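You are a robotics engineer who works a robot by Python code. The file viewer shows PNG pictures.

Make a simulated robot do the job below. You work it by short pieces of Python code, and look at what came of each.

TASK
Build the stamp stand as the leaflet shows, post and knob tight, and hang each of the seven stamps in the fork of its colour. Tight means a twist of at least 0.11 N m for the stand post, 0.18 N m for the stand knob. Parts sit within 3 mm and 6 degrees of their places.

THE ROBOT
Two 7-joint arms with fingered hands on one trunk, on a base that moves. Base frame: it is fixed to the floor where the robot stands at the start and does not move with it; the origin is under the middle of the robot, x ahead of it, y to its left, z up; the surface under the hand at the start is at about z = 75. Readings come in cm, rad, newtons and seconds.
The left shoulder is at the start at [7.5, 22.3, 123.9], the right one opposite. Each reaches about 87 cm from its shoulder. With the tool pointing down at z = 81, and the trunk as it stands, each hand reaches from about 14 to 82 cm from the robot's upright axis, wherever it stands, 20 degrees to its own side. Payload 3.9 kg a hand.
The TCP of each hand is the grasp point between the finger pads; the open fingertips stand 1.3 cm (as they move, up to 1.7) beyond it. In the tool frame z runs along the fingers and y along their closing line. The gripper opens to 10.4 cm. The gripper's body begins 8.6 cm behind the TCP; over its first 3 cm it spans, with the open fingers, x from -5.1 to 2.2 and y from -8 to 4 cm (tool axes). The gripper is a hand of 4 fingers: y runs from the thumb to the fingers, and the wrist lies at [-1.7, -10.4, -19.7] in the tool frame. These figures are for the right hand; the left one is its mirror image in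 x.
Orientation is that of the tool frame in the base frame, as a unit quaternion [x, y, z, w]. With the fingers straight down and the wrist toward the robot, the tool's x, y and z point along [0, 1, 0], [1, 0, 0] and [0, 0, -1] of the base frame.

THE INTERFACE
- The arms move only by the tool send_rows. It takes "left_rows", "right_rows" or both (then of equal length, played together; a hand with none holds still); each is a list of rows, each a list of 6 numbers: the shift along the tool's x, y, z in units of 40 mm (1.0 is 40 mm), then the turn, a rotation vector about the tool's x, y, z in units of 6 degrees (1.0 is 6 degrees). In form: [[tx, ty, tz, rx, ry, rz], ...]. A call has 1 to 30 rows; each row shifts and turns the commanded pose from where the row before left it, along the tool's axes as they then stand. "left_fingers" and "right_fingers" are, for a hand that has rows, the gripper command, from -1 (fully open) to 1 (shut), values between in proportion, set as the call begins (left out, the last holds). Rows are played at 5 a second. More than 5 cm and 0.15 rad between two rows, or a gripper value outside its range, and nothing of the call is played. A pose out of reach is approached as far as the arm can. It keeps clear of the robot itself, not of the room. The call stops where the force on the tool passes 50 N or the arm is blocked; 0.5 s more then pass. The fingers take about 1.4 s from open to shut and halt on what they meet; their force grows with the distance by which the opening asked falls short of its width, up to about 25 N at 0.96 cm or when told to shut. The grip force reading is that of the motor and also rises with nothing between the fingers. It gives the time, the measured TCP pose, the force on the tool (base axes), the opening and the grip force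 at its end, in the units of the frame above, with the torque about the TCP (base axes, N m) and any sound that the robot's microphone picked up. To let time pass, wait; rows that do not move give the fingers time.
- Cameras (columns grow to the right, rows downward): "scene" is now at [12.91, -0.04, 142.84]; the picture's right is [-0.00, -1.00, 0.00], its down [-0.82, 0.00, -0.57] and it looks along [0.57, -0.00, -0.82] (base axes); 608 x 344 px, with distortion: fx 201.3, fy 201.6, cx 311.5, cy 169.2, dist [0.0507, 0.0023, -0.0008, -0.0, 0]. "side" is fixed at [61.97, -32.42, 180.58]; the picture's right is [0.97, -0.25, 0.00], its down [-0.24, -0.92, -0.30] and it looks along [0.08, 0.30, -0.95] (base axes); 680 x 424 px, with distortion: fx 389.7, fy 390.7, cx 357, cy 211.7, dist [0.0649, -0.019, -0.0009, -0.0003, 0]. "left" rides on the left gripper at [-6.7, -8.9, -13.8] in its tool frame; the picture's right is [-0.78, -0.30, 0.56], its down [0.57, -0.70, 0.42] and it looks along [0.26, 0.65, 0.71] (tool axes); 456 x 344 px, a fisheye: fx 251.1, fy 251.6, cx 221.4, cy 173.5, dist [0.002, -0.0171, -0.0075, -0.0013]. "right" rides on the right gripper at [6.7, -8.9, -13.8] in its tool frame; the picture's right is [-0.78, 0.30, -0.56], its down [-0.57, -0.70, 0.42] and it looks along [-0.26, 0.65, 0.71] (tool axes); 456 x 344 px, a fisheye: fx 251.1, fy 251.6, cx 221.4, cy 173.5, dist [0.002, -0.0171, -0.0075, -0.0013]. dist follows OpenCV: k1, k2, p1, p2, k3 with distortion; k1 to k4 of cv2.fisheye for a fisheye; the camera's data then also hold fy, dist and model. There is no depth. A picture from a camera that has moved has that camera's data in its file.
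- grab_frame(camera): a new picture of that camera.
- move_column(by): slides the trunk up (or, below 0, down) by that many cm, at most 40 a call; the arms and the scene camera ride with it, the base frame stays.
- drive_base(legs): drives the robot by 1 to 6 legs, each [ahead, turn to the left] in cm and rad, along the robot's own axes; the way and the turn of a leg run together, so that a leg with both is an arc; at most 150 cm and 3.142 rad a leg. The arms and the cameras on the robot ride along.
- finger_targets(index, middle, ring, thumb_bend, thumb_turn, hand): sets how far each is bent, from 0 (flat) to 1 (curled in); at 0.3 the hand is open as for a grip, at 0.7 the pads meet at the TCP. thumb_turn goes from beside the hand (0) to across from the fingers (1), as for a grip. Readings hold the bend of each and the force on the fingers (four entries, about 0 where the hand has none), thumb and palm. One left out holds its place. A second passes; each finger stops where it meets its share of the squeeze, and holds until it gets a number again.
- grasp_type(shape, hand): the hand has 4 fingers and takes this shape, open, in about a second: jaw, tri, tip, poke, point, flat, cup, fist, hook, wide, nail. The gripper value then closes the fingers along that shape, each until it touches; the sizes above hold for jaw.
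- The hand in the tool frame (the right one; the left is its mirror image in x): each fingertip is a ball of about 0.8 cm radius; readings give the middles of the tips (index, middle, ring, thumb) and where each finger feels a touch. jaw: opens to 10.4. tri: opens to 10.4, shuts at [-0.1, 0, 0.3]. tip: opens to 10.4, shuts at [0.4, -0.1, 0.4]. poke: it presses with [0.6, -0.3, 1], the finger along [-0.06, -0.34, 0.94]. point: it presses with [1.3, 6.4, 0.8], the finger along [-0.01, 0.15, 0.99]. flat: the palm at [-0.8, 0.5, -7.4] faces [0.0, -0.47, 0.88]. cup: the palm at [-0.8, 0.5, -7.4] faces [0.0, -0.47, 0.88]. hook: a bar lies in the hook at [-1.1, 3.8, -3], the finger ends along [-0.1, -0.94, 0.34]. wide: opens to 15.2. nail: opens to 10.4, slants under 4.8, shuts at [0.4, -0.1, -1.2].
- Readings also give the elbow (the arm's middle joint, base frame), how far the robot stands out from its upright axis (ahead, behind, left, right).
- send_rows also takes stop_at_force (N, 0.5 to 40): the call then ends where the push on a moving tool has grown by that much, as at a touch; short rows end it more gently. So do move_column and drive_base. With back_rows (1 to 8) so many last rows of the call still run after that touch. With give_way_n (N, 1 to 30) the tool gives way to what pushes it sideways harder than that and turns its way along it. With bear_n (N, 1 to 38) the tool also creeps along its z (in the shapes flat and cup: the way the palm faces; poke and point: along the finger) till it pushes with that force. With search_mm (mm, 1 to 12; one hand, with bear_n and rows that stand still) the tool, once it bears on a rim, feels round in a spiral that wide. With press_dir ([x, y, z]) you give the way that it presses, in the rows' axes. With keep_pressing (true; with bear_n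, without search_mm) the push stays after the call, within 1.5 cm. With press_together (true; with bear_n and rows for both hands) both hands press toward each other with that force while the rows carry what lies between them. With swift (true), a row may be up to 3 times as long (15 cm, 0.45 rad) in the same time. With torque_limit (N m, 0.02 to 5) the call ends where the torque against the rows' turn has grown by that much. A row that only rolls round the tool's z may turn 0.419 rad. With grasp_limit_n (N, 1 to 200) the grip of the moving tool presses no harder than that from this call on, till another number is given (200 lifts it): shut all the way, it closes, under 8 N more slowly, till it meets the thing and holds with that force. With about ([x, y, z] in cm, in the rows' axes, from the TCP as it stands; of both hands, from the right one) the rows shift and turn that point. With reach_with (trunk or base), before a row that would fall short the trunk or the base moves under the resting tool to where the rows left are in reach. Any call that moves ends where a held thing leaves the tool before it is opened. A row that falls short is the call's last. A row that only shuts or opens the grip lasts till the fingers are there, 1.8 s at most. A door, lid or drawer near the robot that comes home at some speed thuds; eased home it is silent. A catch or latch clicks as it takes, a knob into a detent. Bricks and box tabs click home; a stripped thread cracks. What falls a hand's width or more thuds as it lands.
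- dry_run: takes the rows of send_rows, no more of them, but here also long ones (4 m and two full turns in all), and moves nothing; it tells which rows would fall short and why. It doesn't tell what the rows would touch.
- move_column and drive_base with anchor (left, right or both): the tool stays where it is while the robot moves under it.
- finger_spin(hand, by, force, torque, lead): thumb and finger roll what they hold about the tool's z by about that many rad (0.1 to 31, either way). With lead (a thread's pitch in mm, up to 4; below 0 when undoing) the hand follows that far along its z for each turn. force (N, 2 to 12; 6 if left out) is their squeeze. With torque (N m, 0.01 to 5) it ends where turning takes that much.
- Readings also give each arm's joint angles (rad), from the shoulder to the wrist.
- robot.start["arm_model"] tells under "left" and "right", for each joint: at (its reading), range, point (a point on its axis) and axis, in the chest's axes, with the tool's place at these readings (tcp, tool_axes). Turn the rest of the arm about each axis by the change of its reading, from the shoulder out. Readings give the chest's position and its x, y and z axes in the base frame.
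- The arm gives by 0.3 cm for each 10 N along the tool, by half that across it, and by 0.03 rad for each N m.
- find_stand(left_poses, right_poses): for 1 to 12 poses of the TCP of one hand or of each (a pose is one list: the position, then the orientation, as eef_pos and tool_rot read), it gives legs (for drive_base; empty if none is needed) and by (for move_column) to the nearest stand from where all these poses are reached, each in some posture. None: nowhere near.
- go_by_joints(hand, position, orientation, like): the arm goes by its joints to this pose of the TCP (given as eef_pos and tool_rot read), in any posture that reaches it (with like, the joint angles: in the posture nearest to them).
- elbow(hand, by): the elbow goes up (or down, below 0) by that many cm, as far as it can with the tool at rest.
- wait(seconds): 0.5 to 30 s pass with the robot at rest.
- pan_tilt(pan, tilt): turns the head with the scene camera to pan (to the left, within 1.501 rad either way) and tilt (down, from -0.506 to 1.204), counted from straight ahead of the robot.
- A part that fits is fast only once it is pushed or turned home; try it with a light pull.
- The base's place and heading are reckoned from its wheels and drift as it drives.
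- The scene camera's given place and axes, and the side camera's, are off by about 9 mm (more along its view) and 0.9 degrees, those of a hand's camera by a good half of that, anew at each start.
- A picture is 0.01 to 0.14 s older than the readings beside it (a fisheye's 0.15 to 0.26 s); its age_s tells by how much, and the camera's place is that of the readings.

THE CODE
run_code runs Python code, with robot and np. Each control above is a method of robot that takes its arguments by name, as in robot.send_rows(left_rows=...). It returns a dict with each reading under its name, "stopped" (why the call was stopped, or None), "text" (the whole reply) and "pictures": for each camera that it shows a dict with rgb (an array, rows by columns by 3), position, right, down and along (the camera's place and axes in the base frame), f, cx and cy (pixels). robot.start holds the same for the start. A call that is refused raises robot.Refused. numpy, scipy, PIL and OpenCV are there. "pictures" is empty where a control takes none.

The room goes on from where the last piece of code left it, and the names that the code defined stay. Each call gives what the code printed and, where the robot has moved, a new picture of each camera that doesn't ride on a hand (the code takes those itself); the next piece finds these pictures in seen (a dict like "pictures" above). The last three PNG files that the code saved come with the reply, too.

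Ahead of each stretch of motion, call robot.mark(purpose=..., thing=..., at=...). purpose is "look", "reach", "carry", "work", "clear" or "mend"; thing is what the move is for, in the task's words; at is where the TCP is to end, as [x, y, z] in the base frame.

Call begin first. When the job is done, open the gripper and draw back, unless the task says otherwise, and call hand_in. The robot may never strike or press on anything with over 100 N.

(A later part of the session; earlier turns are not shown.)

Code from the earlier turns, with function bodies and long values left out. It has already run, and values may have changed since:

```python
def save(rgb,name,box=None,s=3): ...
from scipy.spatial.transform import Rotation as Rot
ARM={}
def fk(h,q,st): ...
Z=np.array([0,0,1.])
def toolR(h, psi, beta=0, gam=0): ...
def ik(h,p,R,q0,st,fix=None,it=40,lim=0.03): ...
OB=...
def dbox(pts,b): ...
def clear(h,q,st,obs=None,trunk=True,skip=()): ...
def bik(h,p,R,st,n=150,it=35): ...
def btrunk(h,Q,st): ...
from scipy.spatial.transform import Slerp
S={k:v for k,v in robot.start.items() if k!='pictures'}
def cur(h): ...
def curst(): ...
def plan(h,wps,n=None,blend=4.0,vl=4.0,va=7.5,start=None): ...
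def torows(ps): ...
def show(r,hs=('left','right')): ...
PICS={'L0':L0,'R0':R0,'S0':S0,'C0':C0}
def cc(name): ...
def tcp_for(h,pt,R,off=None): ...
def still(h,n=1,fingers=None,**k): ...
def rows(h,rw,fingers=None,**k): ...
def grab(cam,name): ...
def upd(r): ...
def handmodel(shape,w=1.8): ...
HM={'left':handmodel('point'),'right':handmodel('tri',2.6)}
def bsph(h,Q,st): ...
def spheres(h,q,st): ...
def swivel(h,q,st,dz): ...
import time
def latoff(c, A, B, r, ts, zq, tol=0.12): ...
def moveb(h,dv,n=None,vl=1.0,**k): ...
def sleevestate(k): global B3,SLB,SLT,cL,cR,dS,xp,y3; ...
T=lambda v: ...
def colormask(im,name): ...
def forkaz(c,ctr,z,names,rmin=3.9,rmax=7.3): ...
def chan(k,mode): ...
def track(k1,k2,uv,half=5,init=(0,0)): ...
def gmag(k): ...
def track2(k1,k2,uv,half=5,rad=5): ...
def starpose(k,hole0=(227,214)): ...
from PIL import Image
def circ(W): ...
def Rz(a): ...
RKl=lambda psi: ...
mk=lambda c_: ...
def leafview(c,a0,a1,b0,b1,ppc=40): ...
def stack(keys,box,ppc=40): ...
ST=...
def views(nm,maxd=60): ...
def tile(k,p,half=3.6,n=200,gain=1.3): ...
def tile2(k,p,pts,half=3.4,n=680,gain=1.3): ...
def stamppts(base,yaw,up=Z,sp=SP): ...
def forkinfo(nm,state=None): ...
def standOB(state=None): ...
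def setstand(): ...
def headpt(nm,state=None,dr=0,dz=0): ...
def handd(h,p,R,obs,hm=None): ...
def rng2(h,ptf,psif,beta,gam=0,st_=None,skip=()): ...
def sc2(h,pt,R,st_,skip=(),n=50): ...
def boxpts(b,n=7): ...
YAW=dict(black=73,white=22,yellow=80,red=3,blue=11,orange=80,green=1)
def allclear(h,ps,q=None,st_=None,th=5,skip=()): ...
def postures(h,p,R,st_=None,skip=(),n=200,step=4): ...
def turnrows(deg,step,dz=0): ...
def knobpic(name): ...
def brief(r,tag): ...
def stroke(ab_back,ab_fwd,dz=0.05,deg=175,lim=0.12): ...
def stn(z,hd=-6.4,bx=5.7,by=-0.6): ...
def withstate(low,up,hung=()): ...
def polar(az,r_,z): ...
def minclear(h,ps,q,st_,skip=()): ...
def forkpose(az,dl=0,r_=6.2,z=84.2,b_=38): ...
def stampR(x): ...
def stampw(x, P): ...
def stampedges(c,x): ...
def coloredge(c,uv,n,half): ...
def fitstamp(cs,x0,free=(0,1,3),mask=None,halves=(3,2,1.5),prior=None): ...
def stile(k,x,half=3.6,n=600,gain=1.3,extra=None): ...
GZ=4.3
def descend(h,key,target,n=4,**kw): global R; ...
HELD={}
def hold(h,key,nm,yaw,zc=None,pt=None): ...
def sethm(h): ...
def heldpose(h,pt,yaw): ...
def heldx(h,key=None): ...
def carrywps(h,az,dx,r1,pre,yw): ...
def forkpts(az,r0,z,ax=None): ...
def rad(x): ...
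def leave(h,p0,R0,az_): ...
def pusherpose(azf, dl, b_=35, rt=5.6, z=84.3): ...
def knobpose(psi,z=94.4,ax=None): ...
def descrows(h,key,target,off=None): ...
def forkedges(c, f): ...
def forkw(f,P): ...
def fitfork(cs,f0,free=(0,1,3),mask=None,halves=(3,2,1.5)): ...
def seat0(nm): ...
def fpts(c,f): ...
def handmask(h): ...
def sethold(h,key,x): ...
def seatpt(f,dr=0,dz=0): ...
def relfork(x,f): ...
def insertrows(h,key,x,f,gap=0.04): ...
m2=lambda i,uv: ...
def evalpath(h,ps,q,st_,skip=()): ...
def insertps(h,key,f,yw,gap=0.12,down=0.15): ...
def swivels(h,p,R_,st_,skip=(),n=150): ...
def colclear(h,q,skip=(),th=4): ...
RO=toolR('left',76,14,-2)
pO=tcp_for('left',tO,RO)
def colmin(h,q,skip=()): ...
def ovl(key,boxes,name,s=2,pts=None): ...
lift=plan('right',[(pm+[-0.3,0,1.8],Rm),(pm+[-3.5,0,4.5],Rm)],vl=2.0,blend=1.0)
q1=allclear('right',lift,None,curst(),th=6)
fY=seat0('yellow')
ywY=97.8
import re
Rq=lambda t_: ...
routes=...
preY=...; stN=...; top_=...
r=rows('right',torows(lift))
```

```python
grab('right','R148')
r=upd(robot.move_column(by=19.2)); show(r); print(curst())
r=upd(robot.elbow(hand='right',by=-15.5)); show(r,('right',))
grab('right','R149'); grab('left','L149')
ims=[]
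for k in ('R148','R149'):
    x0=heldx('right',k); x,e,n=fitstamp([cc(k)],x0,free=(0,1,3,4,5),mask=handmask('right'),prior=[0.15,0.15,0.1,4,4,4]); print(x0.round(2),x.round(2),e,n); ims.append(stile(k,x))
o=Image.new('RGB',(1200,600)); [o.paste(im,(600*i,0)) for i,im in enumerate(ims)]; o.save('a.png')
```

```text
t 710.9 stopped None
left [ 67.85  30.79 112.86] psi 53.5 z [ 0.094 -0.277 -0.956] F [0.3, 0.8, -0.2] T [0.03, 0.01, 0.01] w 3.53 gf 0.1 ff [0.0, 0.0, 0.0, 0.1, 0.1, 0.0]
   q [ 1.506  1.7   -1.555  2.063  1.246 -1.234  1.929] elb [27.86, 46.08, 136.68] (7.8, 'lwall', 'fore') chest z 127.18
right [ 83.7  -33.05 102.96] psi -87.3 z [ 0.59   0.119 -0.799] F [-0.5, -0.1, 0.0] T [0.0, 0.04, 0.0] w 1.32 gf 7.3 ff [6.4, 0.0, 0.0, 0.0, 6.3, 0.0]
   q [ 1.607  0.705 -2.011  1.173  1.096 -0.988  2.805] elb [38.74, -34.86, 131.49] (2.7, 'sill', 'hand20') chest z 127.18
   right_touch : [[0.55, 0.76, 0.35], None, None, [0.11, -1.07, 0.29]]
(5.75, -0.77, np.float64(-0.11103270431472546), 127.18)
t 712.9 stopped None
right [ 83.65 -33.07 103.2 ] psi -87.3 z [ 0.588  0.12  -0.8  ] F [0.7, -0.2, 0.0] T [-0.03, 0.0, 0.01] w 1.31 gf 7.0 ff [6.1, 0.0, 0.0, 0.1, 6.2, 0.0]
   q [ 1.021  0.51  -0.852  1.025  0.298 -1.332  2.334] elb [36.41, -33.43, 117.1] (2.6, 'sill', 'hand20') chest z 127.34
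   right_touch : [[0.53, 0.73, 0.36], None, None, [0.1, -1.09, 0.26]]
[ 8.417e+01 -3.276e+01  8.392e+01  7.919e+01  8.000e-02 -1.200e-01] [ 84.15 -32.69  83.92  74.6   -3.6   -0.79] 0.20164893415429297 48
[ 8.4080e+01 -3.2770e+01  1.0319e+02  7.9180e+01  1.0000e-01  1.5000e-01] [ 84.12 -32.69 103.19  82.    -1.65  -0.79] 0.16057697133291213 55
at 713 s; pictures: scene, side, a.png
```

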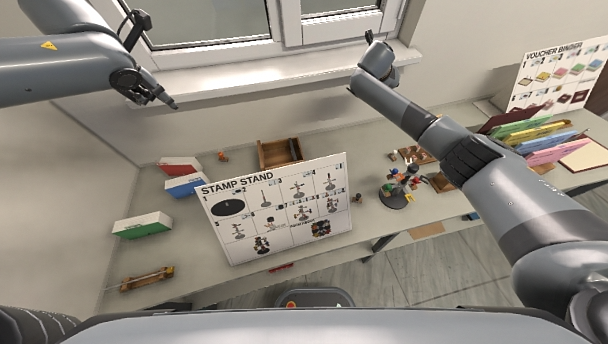

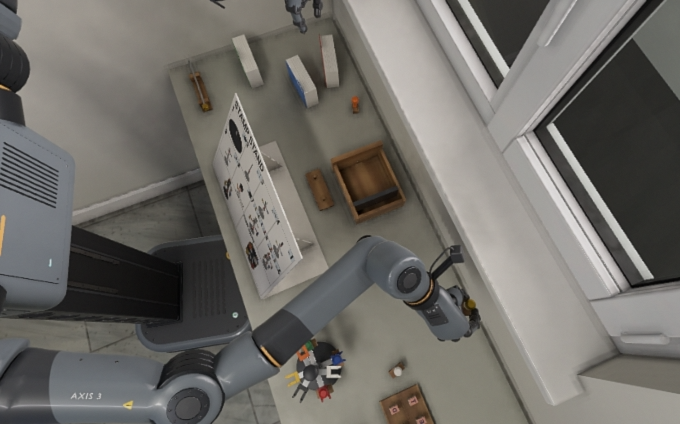

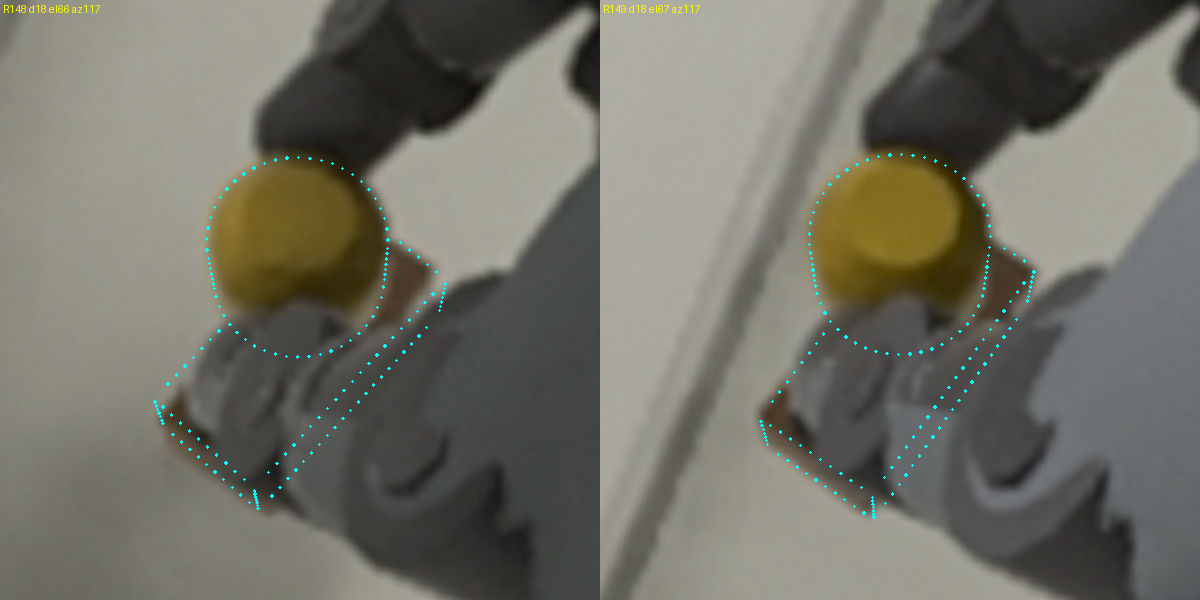

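```python
sethold('right','R149',np.r_[x[:3],80.5,-1.2,-0.6])
for k in ('L144','L149'):
    xo,e,n=fitstamp([cc(k)],np.r_[ST['orange'],75+GZ,YAW['orange'],0,0],free=(0,1,3)); print(k,xo.round(2),e,n)
stN=curst()
preY=heldpose('right',seatpt(fY,4.2,2.5),ywY); top_=cur('right')
wp=[(np.array([66,-46,101.]),Rq(.3)),(np.array([52,-52,98.]),Rq(.7)),(np.array([42.2,-48,93.]),preY[1]),(preY[0]+[-0.4,-2.5,1.5],preY[1]),preY]
psr=plan('right',wp,vl=3.4,blend=3); qr2=allclear('right',psr,None,stN,th=5)
tO=np.r_[xo[:2],75+GZ]
for att in [(76,14,-2),(74,16,-2),(72,16,0),(76,18,-2)]:
    RO=toolR('left',*att); pO=tcp_for('left',tO,RO)
    pso=plan('left',[(pO+[-6,0,8],RO),(pO+[-0.7,0,3.3],RO),(pO,RO)],vl=3.5); print(att,end=' '); qo=allclear('left',pso,None,stN,th=5,skip=('orange','table'))
```

```text
L144 [78.12 31.21 79.3  80.31  0.    0.  ] 0.29435659610005965 150
L149 [78.02 31.14 79.3  79.92  0.    0.  ] 0.4863936499828216 149
right rows 19 err 0.0 margin (0.25, 4) q [-0.67  1.03 -0.31  2.25 -0.26 -0.86  2.41] elb [ -5. -45. 115.] {'fork_yellow': (1.3, 'hand24', 18), 'sill': (4.0, 'hand20', 0), 'arm_yellow': (4.3, 'hand24', 18), 'fork_black': (4.3, 'hand17', 17)}
(76, 14, -2) left rows 12 err 0.0 margin (0.41, 7) q [ 1.06  0.8  -1.78  1.05  0.87 -0.99  2.5 ] elb [ 42.  33. 119.] {'wall': (2.4, 'hand17', 11), 'rbox': (3.3, 'hand13', 11), 'sill': (3.3, 'hand0', 8), 'leaflet': (3.8, 'fore', 11), 'bbox': (4.6, 'hand13', 9)}
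(74, 16, -2) left rows 12 err 0.0 margin (0.38, 7) q [ 1.05  0.83 -1.78  1.1   0.81 -0.95  2.54] elb [ 41.  33. 119.] {'wall': (2.4, 'hand17', 11), 'rbox': (3.1, 'hand13', 11), 'leaflet': (3.3, 'fore', 11), 'sill': (3.7, 'hand0', 9), 'bbox': (4.5, 'hand13', 9)}
(72, 16, 0) left rows 12 err 0.0 margin (0.38, 7) q [ 1.04  0.83 -1.79  1.1   0.76 -0.96  2.56] elb [ 41.  33. 119.] {'wall': (2.4, 'hand17', 11), 'leaflet': (3.0, 'fore', 11), 'rbox': (3.1, 'hand13', 11), 'sill': (4.3, 'hand0', 9), 'bbox': (4.6, 'hand13', 9)}
(76, 18, -2) left rows 12 err 0.0 margin (0.32, 7) q [ 1.04  0.83 -1.78  1.11  0.78 -0.95  2.61] elb [ 41.  34. 119.] {'wall': (2.6, 'hand17', 11), 'leaflet': (3.0, 'fore', 11), 'rbox': (3.3, 'hand13', 11), 'sill': (3.8, 'hand0', 9), 'bbox': (4.2, 'hand13', 9)}
at 713 s; pictures: none, as the robot has not moved
```

```python
RO=toolR('left',76,14,-2); pO=tcp_for('left',tO,RO)
pso=plan('left',[(pO+[-6.5,0,9],RO),(pO+[-1.2,0,3.6],RO)],n=len(psr)-1,vl=3.5); allclear('left',pso,None,stN,th=5,skip=('table',))
rl,rr=torows(pso),torows(psr); d=robot.dry_run(left_rows=rl,right_rows=rr); print(d['text'][:100])
if 'every row is in reach' in d['text']:
    robot.mark(purpose='carry',thing='yellow stamp',at=[float(v) for v in preY[0].round(1)])
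    r=upd(robot.send_rows(left_rows=rl,right_rows=rr)); show(r)
    grab('right','R150'); grab('left','L150')
    fY1,e,n=fitfork([cc('R150')],fY); print('fork',fY1.round(2),e,n,fY.round(2))
    x0=heldx('right','R150'); x,e,n=fitstamp([cc('R150')],x0,free=(0,1,3,4,5),mask=handmask('right'),prior=[0.15,0.15,0.1,4,4,4]); print(x0.round(2),x.round(2),e,n)
    stile('R150',x,half=5.5,n=800,extra=fpts(cc('R150'),fY1)).save('a.png'); save(PICS['R150']['rgb'],'b.png',s=2)
```

```text
left rows 19 err 0.0 margin (0.4, 7) q [ 1.11  0.93 -1.76  1.26  0.85 -1.06  2.54] elb [ 41.  35. 122.] {'sill': (2.9, 'hand0', 16), 'wall': (3.6, 'hand17', 18), 'orange': (3.6, 'hand17', 18), 'rbox': (4.4, 'hand13', 18), 'bbox': (4.8, 'hand13', 17), 'leaflet': (4.9, 'fore', 14)}
every row is in reach
left fingertips at the last pose, as now bent (base frame): [[77.9, 33.4, 83.0
t 717.1 stopped None
left [76.54 31.19 83.3 ] psi 75.6 z [ 0.227 -0.092 -0.97 ] F [0.0, 0.4, 0.3] T [0.01, 0.01, -0.02] w 3.53 gf 0.1 ff [0.0, 0.0, 0.0, 0.1, 0.0, 0.0]
   q [ 1.105  0.923 -1.758  1.251  0.852 -1.063  2.534] elb [40.81, 35.15, 121.43] (3.3, 'sill', 'hand0') chest z 127.44
right [ 41.1  -39.4   87.36] psi -70.1 z [ 0.515  0.297 -0.804] F [-0.5, 0.5, -0.8] T [0.0, -0.06, 0.0] w 1.31 gf 7.3 ff [6.1, 0.1, 0.0, 0.0, 6.1, 0.0]
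   q [-0.681  0.939 -0.283  2.239 -0.257 -0.855  2.309] elb [-6.21, -43.48, 113.5] (1.2, 'fork_yellow', 'hand24') chest z 127.44
   right_touch : [[0.62, 0.77, 0.34], None, None, [0.21, -1.04, 0.33]]
   left joints allow a turn about the tool's z of : [1.396, -0.698]
   right joints allow a turn about the tool's z of : [1.745, -6.109]
fork [ 45.67 -37.94  84.3  188.13] 0.3090525722899274 50 [ 45.73 -38.11  84.3  187.8 ]
[ 41.42 -38.93  87.46  97.76  -0.44  -0.26] [ 41.43 -38.98  87.46  98.66  -0.22  -0.18] 0.07594272357299951 54
at 717 s; pictures: scene, side, a.png, b.png
```

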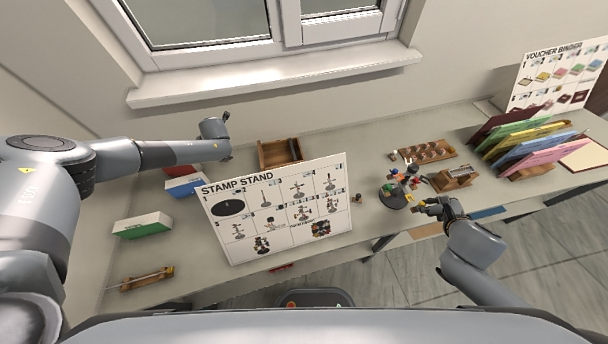

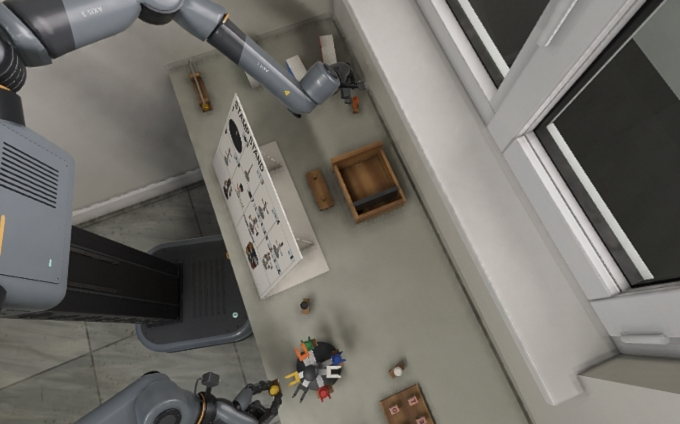

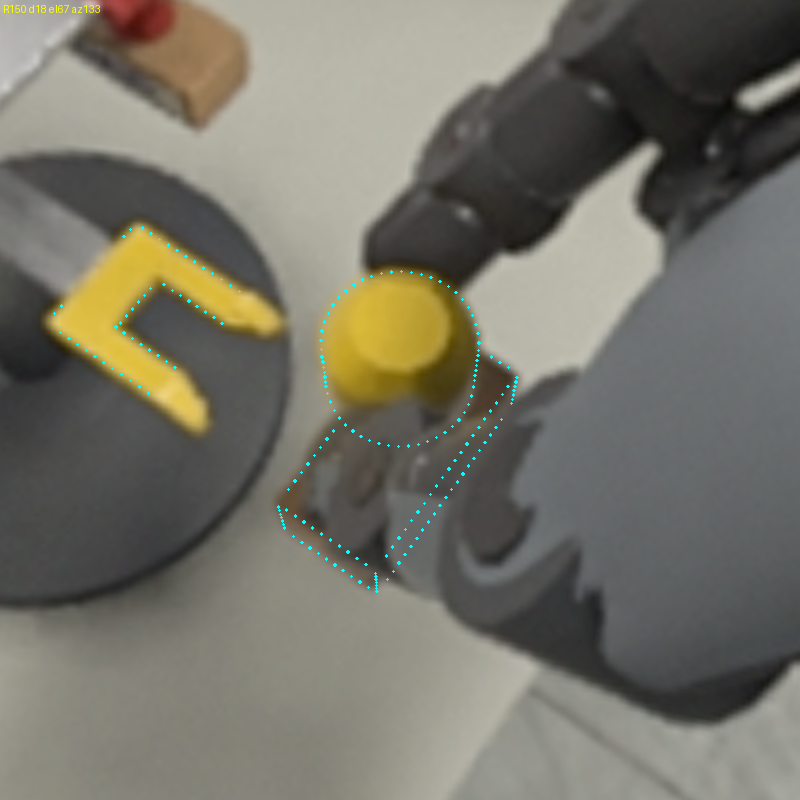

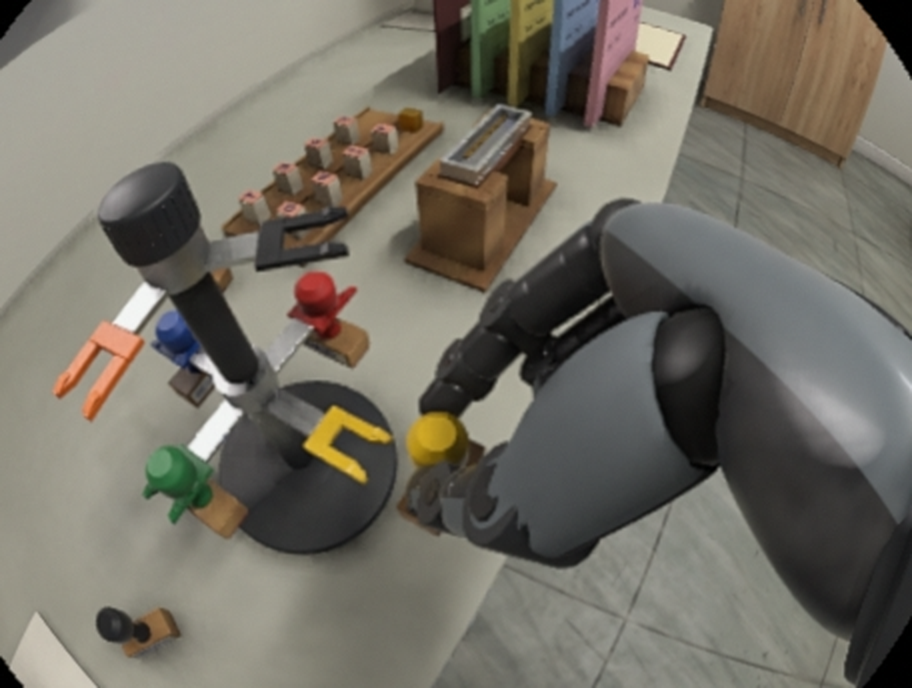

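```python
sethold('right','R150',x); fY=fY1.copy(); ywY=fY[3]-90
tg=heldpose('right',seatpt(fY,2.7,0.5),ywY)
ps_=plan('right',[(heldpose('right',seatpt(fY,3.5,0.9),ywY)[0],tg[1]),tg],vl=1.0,va=3,blend=0.6,start=PICS['R150']['tool']); allclear('right',ps_,None,curst(),th=3)
rows('right',torows(ps_)); grab('right','R151')
fY1,e,n=fitfork([cc('R151')],fY); print('fork',fY1.round(2),e,n)
x0=heldx('right','R151'); x,e,n=fitstamp([cc('R151')],x0,free=(0,1,3,4,5),mask=handmask('right'),prior=[0.15,0.15,0.1,4,4,4]); print(x0.round(2),x.round(2),e,n,relfork(x,fY1))
stile('R151',x,half=4.5,n=800,extra=fpts(cc('R151'),fY1)).save('a.png')
```

```text
right rows 4 err 0.0 margin (0.28, 4) q [-0.6   0.89 -0.35  2.17 -0.28 -0.87  2.31] elb [ -5. -43. 111.] {'fork_yellow': (0.4, 'hand21', 3)}
t 718.1 stopped None
right [ 42.9  -38.71  85.47] psi -70.6 z [ 0.51   0.302 -0.805] F [0.1, -0.2, 0.6] T [-0.02, 0.03, 0.0] w 1.31 gf 6.5 ff [6.1, 0.0, 0.0, 0.0, 6.1, 0.1]
   q [-0.585  0.906 -0.354  2.173 -0.26  -0.878  2.314] elb [-4.45, -43.39, 111.81] (0.2, 'fork_yellow', 'hand21') chest z 127.42
   right_touch : [[0.59, 0.79, 0.43], None, None, [0.23, -1.11, 0.35]]
   right joints allow a turn about the tool's z of : [1.745, -6.109]
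   tips [[0.78, 1.18, 0.46], [-1.21, -0.23, -5.78], [-2.98, -0.39, -6.48], [0.0, -1.68, 0.34]]
fork [ 45.97 -38.07  84.3  187.61] 0.2816066292773849 50
[ 43.19 -38.26  85.51  98.17   0.45   0.38] [ 43.2  -38.26  85.51  99.92   0.77  -0.34] 0.05520832941984237 56 [ 2.76 -0.2   0.41]
at 718 s; pictures: scene, side, a.png
```

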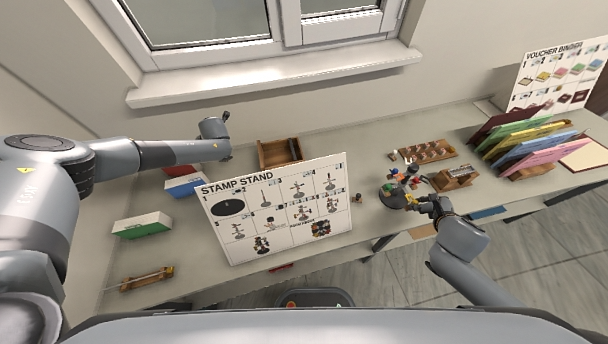

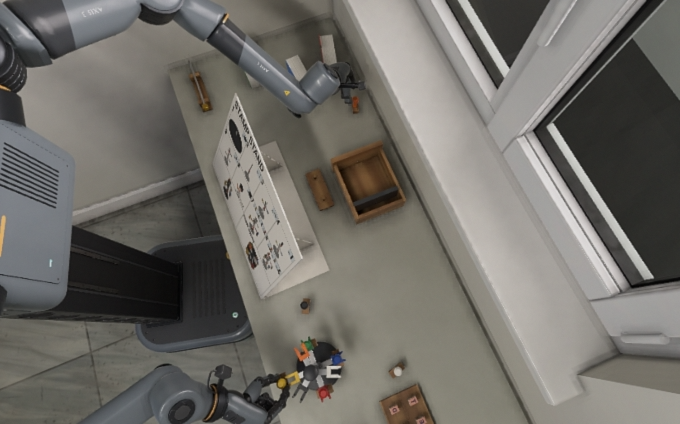

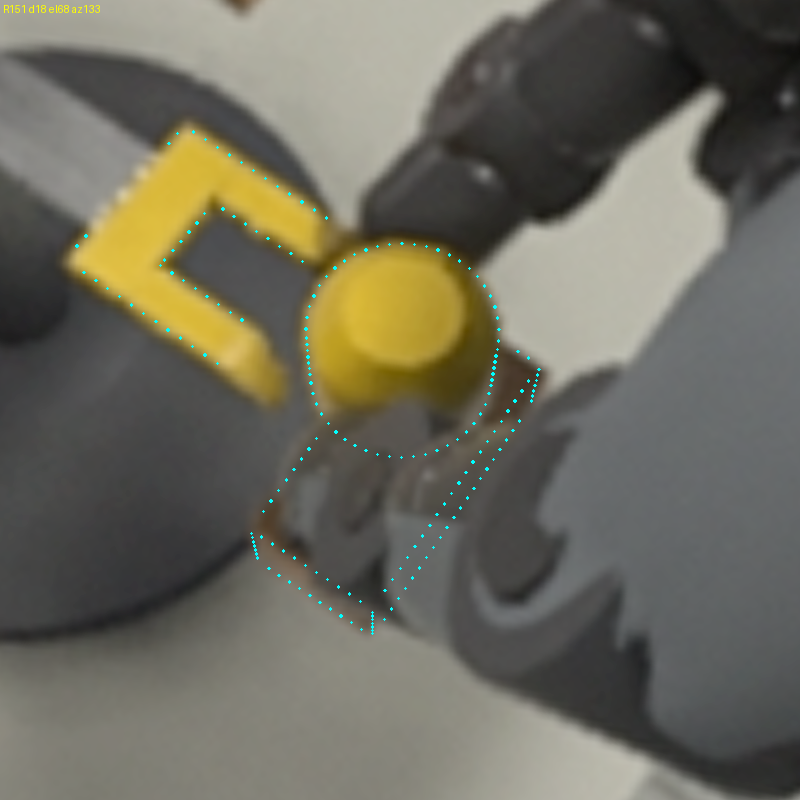

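```python
print(tg[0].round(2),PICS['R151']['tool'][0].round(2))
sethold('right','R151',np.r_[x[:3],99.3,0.5,-0.2]); fY=fY1.copy(); fY[3]=187.8; ywY=97.8
ps_=insertps('right','R151',fY,ywY,gap=0.2); print(len(ps_))
r=rows('right',torows(ps_),stop_at_force=2.0); print(r['text'][:200]); grab('right','R152')
x0=heldx('right','R152'); x,e,n=fitstamp([cc('R152')],x0,free=(0,1,3,4,5),mask=handmask('right'),prior=[0.15,0.15,0.1,4,4,4]); print(x0.round(2),x.round(2),e,n,relfork(x,fY),rad(x))
stile('R152',x,half=4.5,n=800,extra=fpts(cc('R152'),fY)).save('a.png')
```

```text
[ 42.56 -38.79  85.52] [ 42.75 -38.73  85.42]
15
t 721.3 stopped stopped in row 14 (right hand): the force on the tool changed by as much as was asked; the commanded pose now lies on the row's line, as far along as the tool got
right [ 45.28 -38.49  85.26] psi -71.9 z [ 0.518  0.283 -0.808] F [0.4, -0.2, 1.2] T [-0.01, -0.04, -0.01] w 1.32 gf 7.1 ff [6.6, 0.0, 0.1, 0.0, 6.6, 0.0]
   q [-0.478  0.862 -0.391  2.126 -0.237 -0.942  2.288] elb [-1.87, -43.05, 109.41] (-0.3, 'fork_yellow', 'hand21') chest z 127.42
   right_touch : [[0.58, 0.78, 0.44], None, None, [0.2, -1.09, 0.31]]
   right joints allow a turn about the tool's z of : [1.745, -6.109]
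   stopped in row 14 (right hand) : the force on the tool changed by as much as was asked; the commanded pose now lies on the row's line, as far along as the tool got
   tips [[0.78, 1.18, 0.46], [-1.21, -0.23, -5.78], [-2.98, -0.39, -6.48], [0.0, -1.68, 0.34]]
time: 721.3
left_eef_pos: [76.51, 31.19, 83.31]
left_tool_rot: [0.122, 0.985, -0.031, 0.119]
left_ft_force: [-0.8, -0.3, -0.6]
left_wrist_torque: [0.02, -0.01, 0.01]
left_grip_width: 3.53
left_grip_fo
[ 4.560e+01 -3.805e+01  8.535e+01  9.804e+01 -4.000e-02 -2.400e-01] [ 45.61 -38.04  85.35  99.24   0.52  -0.47] 0.0940544442286606 54 [ 0.35 -0.09  0.25] (np.float64(5.362675405653651), np.float64(186.89531460793086))
at 721 s; pictures: scene, side, a.png
```

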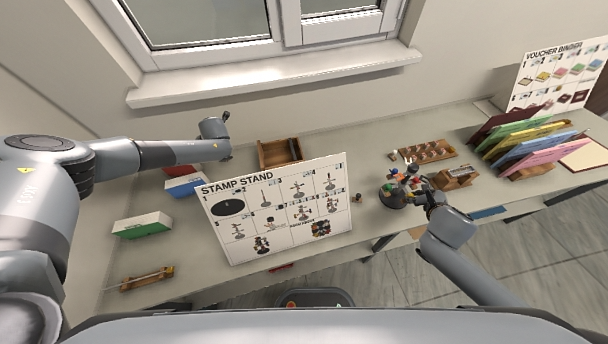

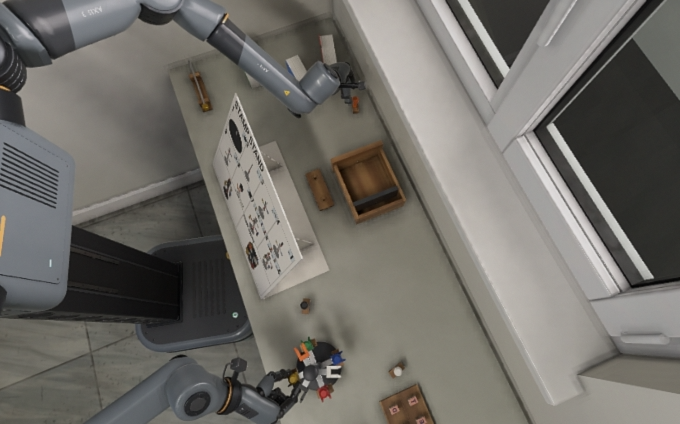

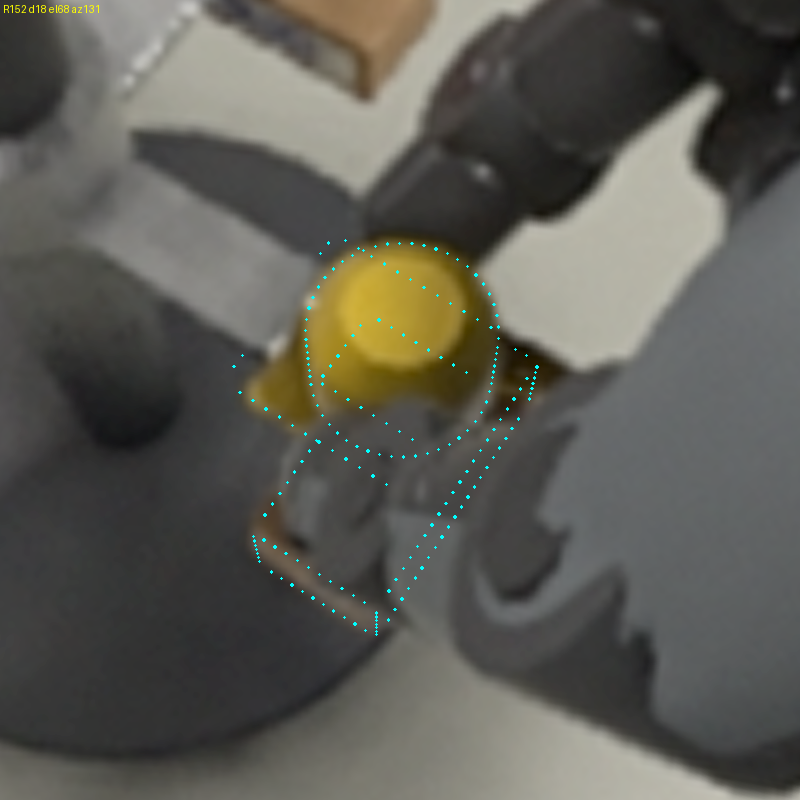

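```python
robot.mark(purpose='clear',thing='yellow stamp',at=[float(v) for v in cur('right')[0].round(1)])
still('right',2,fingers=0.34); grab('right','R153')
xr_,e,n=fitstamp([cc('R153')],np.r_[x[:2],85.2,x[3],0,0],free=(0,1,3,4,5),mask=handmask('right'),prior=[0.3,0.3,0.1,6,3,3]); print(xr_.round(2),e,n,rad(xr_))
stile('R153',xr_,half=4.5,n=800,extra=fpts(cc('R153'),fY)).save('a.png')
```

```text
t 723.1 stopped None
right [ 45.16 -38.57  85.21] psi -71.8 z [ 0.517  0.284 -0.807] F [0.1, 1.0, -0.1] T [0.02, 0.0, 0.0] w 3.17 gf 0.0 ff [0.1, 0.0, 0.0, 0.0, 0.1, 0.0]
   q [-0.482  0.862 -0.389  2.128 -0.239 -0.941  2.288] elb [-2.31, -42.98, 109.57] (-0.3, 'fork_yellow', 'hand21') chest z 127.42
   left_mean force : [0.11, 0.11, -0.15]
   right_mean force : [-0.29, -0.17, 0.2]
   right joints allow a turn about the tool's z of : [1.745, -6.109]
   tips [[0.91, 2.42, 0.5], [-1.12, -0.45, -4.58], [-3.02, -0.65, -5.4], [-0.02, -2.69, 0.36]]
[ 45.58 -38.01  85.2  106.64  -0.13  -6.47] 0.17471727390477795 46 (np.float64(5.384776645501721), np.float64(186.5207198829691))
at 723 s; pictures: scene, side, a.png
```

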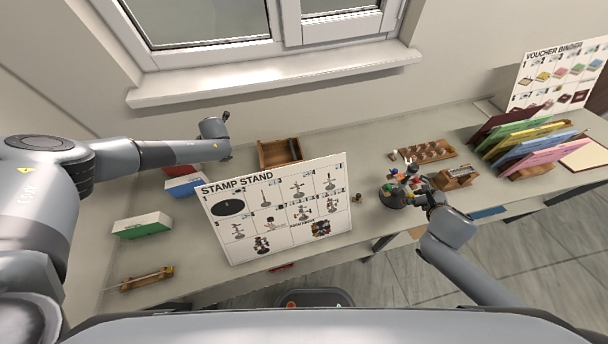

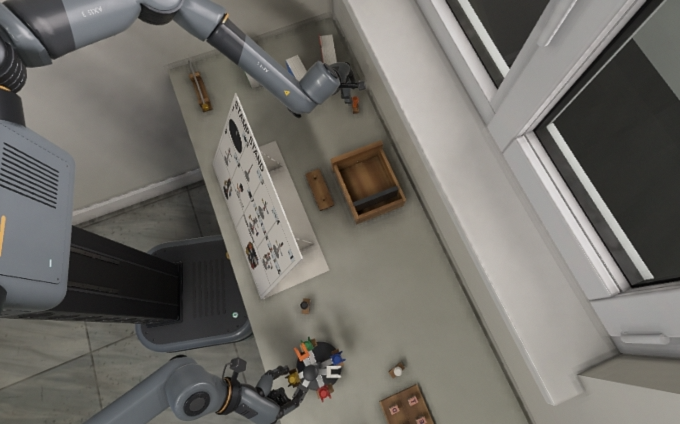

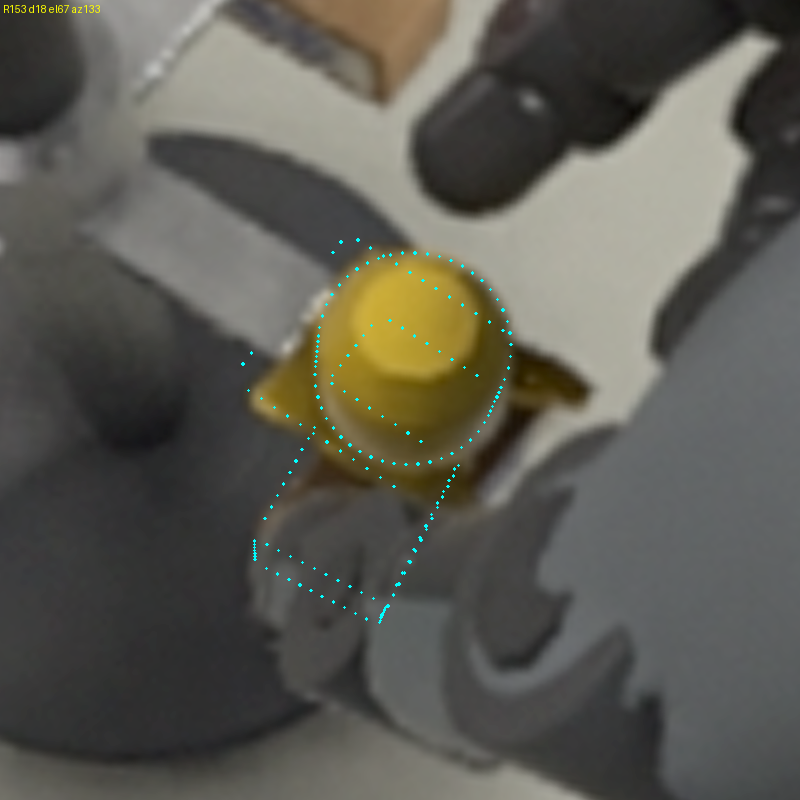

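```python
HELD.pop('right',None); HM['right']=handmodel('tip',1.8); HM['left']=handmodel('tip',1.8)
withstate(232.8,232.8,['red','blue','green','yellow']); print([k for k in OB if k.startswith(('head','block'))], 'black' in OB, 'yellow' in OB)
stN=curst()
def scanhand(h,nm,psis,betas,gams,hung_extra=()):
    tP=np.r_[ST[nm],75+GZ]; az_=forkinfo(nm)[0]; out=[]
    obs={k:b for k,b in OB.items() if k not in (nm,'table')}
    obs2={k:b for k,b in obs.items() if k not in ('fork_'+nm,'arm_'+nm)}
    for psi in psis:
        for be in betas:
            for ga in gams:
                R1=toolR(h,psi,be,ga); d1=handd(h,tcp_for(h,tP,R1),R1,obs)
                for flip in (0,180):
                    rot=(az_-90+flip-YAW[nm]+180)%360-180; R2=Rz(rot)@R1; d2=handd(h,tcp_for(h,headpt(nm),R2),R2,obs2)
                    out.append((psi,be,ga,round(psi+rot),d1,d2,R1,R2))
    return out
o=scanhand('right','black',list(range(33,104,10))+list(range(-137,-76,10)),(-20,0,20,35),(-30,-15,0))
for r_ in sorted([r_ for r_ in o if -85<=((r_[3]+180)%360-180)<=130],key=lambda r_:-min(r_[4][0],r_[5][0]*2.2))[:25]: print(r_[:6])
```

```text
['head_yellow', 'block_yellow', 'head_red', 'block_red', 'head_blue', 'block_blue', 'head_green', 'block_green'] True False
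(73, 35, -30, -37, (5.0, 'fork_green', 18), (2.8, 'top', 17))
(73, 20, -30, -37, (4.9, 'fork_green', 18), (2.7, 'top', 17))
(83, 20, -30, -27, (5.2, 'fork_green', 19), (2.2, 'top', 17))
(83, 35, -30, -27, (5.4, 'fork_green', 19), (2.2, 'top', 17))
(93, 35, -15, -17, (4.9, 'fork_green', 18), (2.1, 'top', 17))
(63, 20, -30, -47, (4.5, 'fork_green', 18), (2.8, 'top', 19))
(63, 35, -30, -47, (4.3, 'fork_green', 18), (3.3, 'top', 17))
(53, 20, -30, -57, (4.2, 'fork_green', 18), (2.6, 'top', 19))
(83, 35, -15, -27, (4.2, 'fork_green', 18), (2.6, 'top', 17))
(93, 20, -15, -17, (4.3, 'fork_green', 18), (1.8, 'top', 17))
(43, 20, -30, -67, (3.9, 'fork_green', 18), (2.4, 'top', 19))
(103, 35, 0, -7, (3.9, 'top', 0), (2.0, 'top', 17))
(83, 20, -15, -27, (3.8, 'fork_green', 18), (2.4, 'top', 17))
(33, 20, -30, -77, (3.7, 'fork_green', 18), (2.1, 'top', 19))
(53, 35, -30, -57, (3.7, 'fork_green', 18), (3.3, 'top', 19))
(93, 20, -30, -17, (4.3, 'leaflet', 2), (1.6, 'top', 17))
(93, 35, -30, -17, (5.8, 'leaflet', 0), (1.6, 'top', 17))
(73, 35, -15, -37, (3.5, 'fork_green', 18), (3.1, 'top', 17))
(73, 20, -15, -37, (3.4, 'fork_green', 18), (2.9, 'top', 17))
(103, 35, -15, -7, (5.6, 'fork_green', 18), (1.5, 'top', 17))
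(43, 35, -30, -67, (3.2, 'fork_green', 18), (3.0, 'top', 19))
(73, 0, -15, -37, (3.2, 'fork_orange', 2), (2.3, 'top', 19))
(63, 20, -15, -47, (3.0, 'fork_green', 18), (2.8, 'top', 19))
(43, 0, -30, -67, (2.9, 'leaflet', 1), (1.4, 'top', 19))
(63, 35, -15, -47, (2.9, 'fork_green', 18), (3.4, 'top', 19))
at 723 s; pictures: none, as the robot has not moved
```

```python
def armscan(h,pt,R_,skip=(),n=40,st_=None):
    st_=curst() if st_ is None else st_; p_=tcp_for(h,pt,R_); Q=bik(h,p_,R_,st_,n); Q=Q[Q[:,5]<0] if len(Q) else Q
    if not len(Q): return None
    S_,rd=bsph(h,Q,st_); dm=np.full(len(Q),99.); nmk=['']*len(Q); N_=spheres(h,Q[0],st_)[1]
    for k,b in OB.items():
        if k in skip: continue
        d_=(dbox(S_.reshape(-1,3),b).reshape(len(Q),-1)-rd); m_=d_.min(1)
        for i in np.where(m_<dm)[0]: dm[i]=m_[i]; nmk[i]=k+'/'+N_[d_[i].argmin()]
    rg=ARM[h]['rng']; mg=np.minimum(Q-rg[:,0],rg[:,1]-Q).min(1); bt=btrunk(h,Q,st_)
    sc=np.minimum(dm,4)+10*np.minimum(mg,0.2)+np.minimum(bt,1); i=sc.argmax()
    return round(float(dm[i]),1),nmk[i],round(float(mg[i]),2),fk(h,Q[i],st_)[2][3].round(0),Q[i].round(2)
t0=time.time(); tB=np.r_[ST['black'],75+GZ]
for h in ('right','left'):
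    for psi in list(range(-137,120,15)):
        best_=None
        for be in (-30,-15,0,15,30,42):
            for ga in (-10,0):
                R_=toolR(h,psi,be,ga); d1=handd(h,tcp_for(h,tB,R_),R_,{k:b for k,b in OB.items() if k!='black'})
                if d1[0]<1.0: continue
                a_=armscan(h,tB,R_,skip=('black','table'),n=20)
                if a_ and a_[2]>0.1 and (best_ is None or a_[0]>best_[2][0]): best_=(be,ga,a_)
        print(h,psi,'delta',(psi-73+90)%180-90,best_)
print(time.time()-t0)
```

```text
right -137 delta -30 None
right -122 delta -15 None
right -107 delta 0 (-30, -10, (-2.7, 'leaflet/fore', 0.33, array([ 37., -35., 118.]), array([ 1.13,  0.59, -1.63,  1.29,  1.61, -1.68,  2.57])))
right -92 delta 15 None
right -77 delta 30 (30, -10, (1.7, 'fork_green/hand7', 0.4, array([  3., -21.,  99.]), array([-0.35, -0.01, -0.43,  1.81, -0.67, -1.03,  1.85])))
right -62 delta 45 (30, 0, (1.7, 'fork_green/hand7', 0.59, array([  2., -26., 100.]), array([-0.34,  0.19, -0.53,  1.8 , -0.71, -0.95,  1.9 ])))
right -47 delta 60 (15, 0, (1.2, 'fork_green/hand8', 0.58, array([ 15., -44., 107.]), array([ 0.22,  0.86, -1.12,  1.93, -0.16, -1.26,  2.13])))
right -32 delta 75 None
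right -17 delta -90 (0, 0, (2.3, 'fork_green/hand13', 0.3, array([  6., -19.,  99.]), array([-0.27, -0.1 , -0.31,  1.84, -0.42, -1.02,  0.45])))
right -2 delta -75 (0, -10, (3.1, 'fork_orange/hand2', 0.59, array([ 15., -44., 107.]), array([ 0.2 ,  0.82, -0.88,  1.92,  0.27, -1.09,  0.97])))
right 13 delta -60 (0, 0, (2.4, 'fork_orange/hand2', 0.57, array([ 15., -47., 111.]), array([ 0.26,  1.03, -1.07,  1.95,  0.15, -0.72,  1.02])))
right 28 delta -45 (-15, 0, (2.5, 'leaflet/hand4', 0.59, array([ 27., -47., 122.]), array([ 1.02,  1.12, -1.98,  1.93, -0.19, -0.69,  1.54])))
right 43 delta -30 (-15, -10, (2.4, 'leaflet/hand3', 0.44, array([ 30., -46., 125.]), array([ 1.22,  1.07, -2.13,  1.92,  0.09, -0.55,  1.24])))
right 58 delta -15 (-15, -10, (1.9, 'leaflet/hand4', 0.22, array([ 33., -44., 128.]), array([ 1.4 ,  1.01, -2.34,  1.82, -0.22, -0.3 ,  1.45])))
right 73 delta 0 (42, -10, (2.9, 'fork_white/wrist', 0.48, array([ 35., -33., 114.]), array([ 0.96,  0.48, -1.24,  0.65,  2.1 , -1.52, -1.07])))
right 88 delta 15 (30, -10, (3.9, 'fork_green/hand18', 0.25, array([ 30., -33., 107.]), array([ 0.63,  0.38, -0.54,  1.04,  1.26, -1.75, -1.1 ])))
right 103 delta 30 (30, -10, (4.6, 'leaflet/fore', 0.33, array([ 33., -33., 111.]), array([ 0.82,  0.46, -0.95,  0.96,  1.55, -1.68, -1.27])))
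right 118 delta 45 (30, 0, (4.7, 'leaflet/hand6', 0.32, array([ 36., -30., 114.]), array([ 1.01,  0.38, -1.28,  0.69,  1.91, -1.68, -1.6 ])))
left -137 delta -30 (0, 0, (-0.4, 'leaflet/fore', 0.2, array([ 38.,   4., 117.]), array([ 1.25, -0.21, -1.5 ,  0.44,  2.14, -1.13, -1.67])))
left -122 delta -15 None
left -107 delta 0 None
left -92 delta 15 None
left -77 delta 30 (-30, -10, (1.4, 'leaflet/hand2', 0.51, array([ 40.,  14., 112.]), array([ 1.05,  0.11, -1.77,  1.36,  0.25, -0.98,  0.72])))
left -62 delta 45 (-30, 0, (1.1, 'leaflet/hand2', 0.45, array([ 31.,  16., 103.]), array([ 0.59,  0.05, -1.4 ,  1.3 , -0.23, -1.03,  0.59])))
left -47 delta 60 (-30, 0, (1.3, 'fork_green/hand6', 0.28, array([ 28.,  12., 103.]), array([ 0.5 , -0.12, -1.29,  1.14, -0.38, -1.17,  0.7 ])))
left -32 delta 75 (-15, -10, (2.2, 'leaflet/hand2', 0.21, array([ 29.,   9., 104.]), array([ 0.59, -0.2 , -1.15,  1.07, -0.07, -1.31,  0.84])))
left -17 delta -90 (-15, -10, (3.0, 'leaflet/hand2', 0.17, array([ 31.,   8., 106.]), array([ 0.69, -0.24, -1.22,  0.97,  0.02, -1.41,  1.13])))
left -2 delta -75 (-15, 0, (3.6, 'leaflet/hand3', 0.17, array([ 32.,   7., 107.]), array([ 0.77, -0.23, -1.42,  0.94,  0.06, -1.5 ,  1.51])))
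left 13 delta -60 (0, 0, (1.3, 'leaflet/hand3', 0.23, array([ 40.,   3., 122.]), array([ 1.54, -0.17, -2.16,  1.28,  1.05, -1.16,  2.47])))
left 28 delta -45 (0, -10, (1.4, 'leaflet/hand3', 0.31, array([ 40.,   7., 117.]), array([ 1.28, -0.09, -1.84,  1.16,  0.98, -1.34,  2.36])))
left 43 delta -30 (0, -10, (1.1, 'leaflet/hand5', 0.2, array([ 35.,   6., 111.]), array([ 0.97, -0.2 , -1.48,  0.96,  0.62, -1.59,  2.34])))
left 58 delta -15 None
left 73 delta 0 None
left 88 delta 15 None
left 103 delta 30 None
left 118 delta 45 None
8.19514513015747
at 723 s; pictures: none, as the robot has not moved
```

```python
pr0,Rr0=cur('right'); qr0=np.array(S['right_joint angles'],float)
u_=Rz(187.8)[:,0]
exitY=plan('right',[(pr0+u_*0.9+Z*2.2,Rr0),(pr0+u_*2.6+Z*5.0,Rr0)],vl=2.0,blend=1.0)
qe=allclear('right',exitY,qr0,stN,th=3)
def pathB(v,start=exitY[-1],vl=3.8,va=8):
    RB_=toolR('right',v[0],v[1],v[2]); pB_=tcp_for('right',tB,RB_)
    w=[(np.array(v[3:6]),toolR('right',v[6],v[7],v[8])),(np.array(v[9:12]),toolR('right',v[12],v[13],v[14])),(pB_+np.array(v[15:18]),toolR('right',v[0]+v[18],v[1]+v[19],v[2])),(pB_+[0,0,3.3],RB_)]
    return plan('right',w,vl=vl,va=va,start=start),(pB_,RB_)
def costpath(h,ps,q,skip=(),st_=None,mt=0.25,ct=4.0):
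    st_=stN if st_ is None else st_; Q=[]; me=0
    for pp,RR in ps[1:]:
        q,e=ik(h,pp,RR,q,st_,it=15); Q.append(q); me=max(me,e)
    Q=np.array(Q); S_,rd=bsph(h,Q,st_); dm=np.full(len(Q),99.)
    for k,b in OB.items():
        if k not in skip: dm=np.minimum(dm,(dbox(S_.reshape(-1,3),b).reshape(len(Q),-1)-rd).min(1))
    rg=ARM[h]['rng']; mg=np.minimum(Q-rg[:,0],rg[:,1]-Q).min(1); s6=(-Q[:,5]).min()
    c=np.maximum(ct-dm,0).max()*1.0+0.1*np.maximum(ct-dm,0).sum()+20*max(mt-mg.min(),0)+5*max(0.35-s6,0)+me+0.04*len(Q)+max(1-btrunk(h,Q,st_).min(),0)
    return c,Q,dm,mg
v0=np.array([92,30,-8, 41,-35,99,-35,25,-8, 48,-25,101,25,15,-8, 1,1,11,-20,-8],float)
sig=np.array([3,3,1, 2,2,1.5,8,5,3, 2,2,1.5,8,5,3, 1,1,1.5,5,4],float)
lo=np.r_[85,15,-10,[-1e3]*17]; hi=np.r_[98,38,0,[1e3]*17]
def fB(v):
    ps,g=pathB(v,vl=5,va=11); return costpath('right',ps+[g],qe,skip=('black','table'))[0]
t0=time.time(); vb=v0.copy(); cb=fB(vb); rg_=np.random.default_rng(1); print(cb)
while time.time()-t0<40:
    v=np.clip(vb+sig*rg_.normal(size=len(vb))*(rg_.random(len(vb))<0.3),lo,hi); c=fB(v)
    if c<cb: vb,cb=v,c
print(cb,vb.round(1))
ps,gB=pathB(vb); c,Q,dm,mg=costpath('right',ps+[gB],qe,skip=('black','table')); print(dm.round(1),mg.round(2)); allclear('right',ps+[gB],qe,stN,th=5)
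```

```text
right rows 4 err 0.0 margin (0.2, 4) q [-0.63  0.95 -0.27  2.32 -0.17 -0.98  2.27] elb [ -5. -44. 113.] {'head_yellow': (1.6, 'hand19', 0), 'fork_black': (1.7, 'hand17', 2), 'fork_yellow': (2.7, 'hand11', 0)}
44.83812667685809
37.113220853550956 [ 8.500e+01  1.500e+01 -1.000e+01  2.730e+01 -4.170e+01  9.910e+01
 -7.120e+01  3.670e+01 -2.000e-01  4.660e+01 -3.520e+01  1.036e+02
  2.600e+01  1.700e+00 -1.000e-01 -3.000e-01 -2.600e+00  8.800e+00
 -2.180e+01 -1.800e+00]
[ 3.5  7.  11.  12.9 14.4 15.2 15.3 15.3 15.  14.3 13.1 11.6 10.4  9.5
  8.8  8.9  8.9  8.6  7.8  5.9  4.3  4.9  6.6  9.2 10.8 11.8 12.2 12.9] [0.15 0.07 0.03 0.03 0.03 0.03 0.03 0.03 0.03 0.03 0.03 0.03 0.03 0.03
 0.03 0.03 0.04 0.06 0.08 0.05 0.03 0.03 0.03 0.03 0.03 0.03 0.03 0.03]
right rows 28 err 31.9 margin (0.03, 1) q [-1.12  2.54  0.87  1.54  2.83 -0.68 -1.53] elb [ 25. -43. 141.] {'fork_black': (3.5, 'hand17', 0), 'top': (4.2, 'hand19', 20), 'fork_orange': (4.9, 'hand19', 20)}
at 723 s; pictures: none, as the robot has not moved
```

```python
def optim(f,v0,sig,lo=None,hi=None,T_=25,seed=1):
    t0=time.time(); vb=np.array(v0,float); cb=f(vb); c0=cb; rg_=np.random.default_rng(seed); k=0
    while time.time()-t0<T_:
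        v=vb+sig*rg_.normal(size=len(vb))*(rg_.random(len(vb))<0.3)*rg_.choice([0.4,1.0]); k+=1
        if lo is not None: v=np.clip(v,lo,hi)
        c=f(v)
        if c<cb: vb,cb=v,c
    print('cost %.2f -> %.2f in %d'%(c0,cb,k)); return vb
np.set_printoptions(suppress=True,linewidth=170)
for v0 in ([92,30,-8, 42,-31,90,-55,12,-8, 48,-24,92,10,-5,-8, 2,0,10,-25,-15],[92,30,-8, 43,-29,92,-60,5,-8, 52,-23,94,10,0,-8, 2,0,11,-25,-15]):
    v0=np.array(v0,float); ps,gB=pathB(v0); c,Q,dm,mg=costpath('right',ps+[gB],qe,skip=('black','table')); print(round(c,1),dm.round(1),mg.round(2)); print(Q[::3].round(2))
```

```text
10.8 [1.9 2.4 3.3 2.8 1.7 0.8 1.  0.8 1.  1.5 2.2 3.5 4.4 3.8 3.4 3.1 2.9 2.8 2.8 3.  3.2 3.5 3.8 4.2 4.2 4. ] [0.18 0.14 0.11 0.09 0.09 0.09 0.1  0.1  0.11 0.12 0.13 0.15 0.17 0.2  0.25 0.31 0.38 0.46 0.56 0.68 0.8  0.73 0.63 0.52 0.47 0.49]
[[-0.6   0.99 -0.3   2.34 -0.14 -1.03  2.23]
 [-0.31  1.12 -0.52  2.42  0.08 -1.32  1.96]
 [-0.1   1.17 -0.66  2.42  0.18 -1.32  1.66]
 [ 0.1   1.2  -0.77  2.39  0.3  -1.24  1.32]
 [ 0.29  1.2  -0.86  2.34  0.48 -1.17  0.94]
 [ 0.44  1.23 -0.89  2.21  0.93 -0.96  0.42]
 [ 0.62  1.14 -0.92  1.95  1.46 -0.99 -0.23]
 [ 0.76  0.92 -0.96  1.57  1.75 -1.27 -0.74]
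 [ 0.85  0.66 -1.05  1.16  1.81 -1.54 -1.08]]
9.7 [1.8 2.7 3.2 2.  1.2 1.5 2.  2.4 2.7 3.1 4.  5.  5.3 4.4 3.9 3.6 3.4 3.2 3.  2.9 2.9 2.9 3.2 3.7 4.2 4.2 4. ] [0.17 0.12 0.09 0.08 0.09 0.1  0.11 0.12 0.14 0.15 0.17 0.2  0.23 0.26 0.29 0.33 0.38 0.44 0.52 0.6  0.69 0.78 0.68 0.59 0.49 0.44 0.47]
[[-0.58  0.99 -0.3   2.35 -0.13 -1.07  2.23]
 [-0.16  1.03 -0.58  2.43  0.12 -1.58  1.99]
 [ 0.06  1.04 -0.71  2.4   0.24 -1.61  1.71]
 [ 0.18  1.09 -0.74  2.36  0.37 -1.41  1.38]
 [ 0.33  1.12 -0.78  2.29  0.56 -1.24  1.  ]
 [ 0.43  1.15 -0.8   2.18  0.9  -1.05  0.53]
 [ 0.56  1.12 -0.82  2.    1.35 -1.03 -0.06]
 [ 0.68  0.98 -0.86  1.71  1.66 -1.23 -0.59]
 [ 0.8   0.7  -0.98  1.26  1.76 -1.52 -1.  ]]
at 723 s; pictures: none, as the robot has not moved
```

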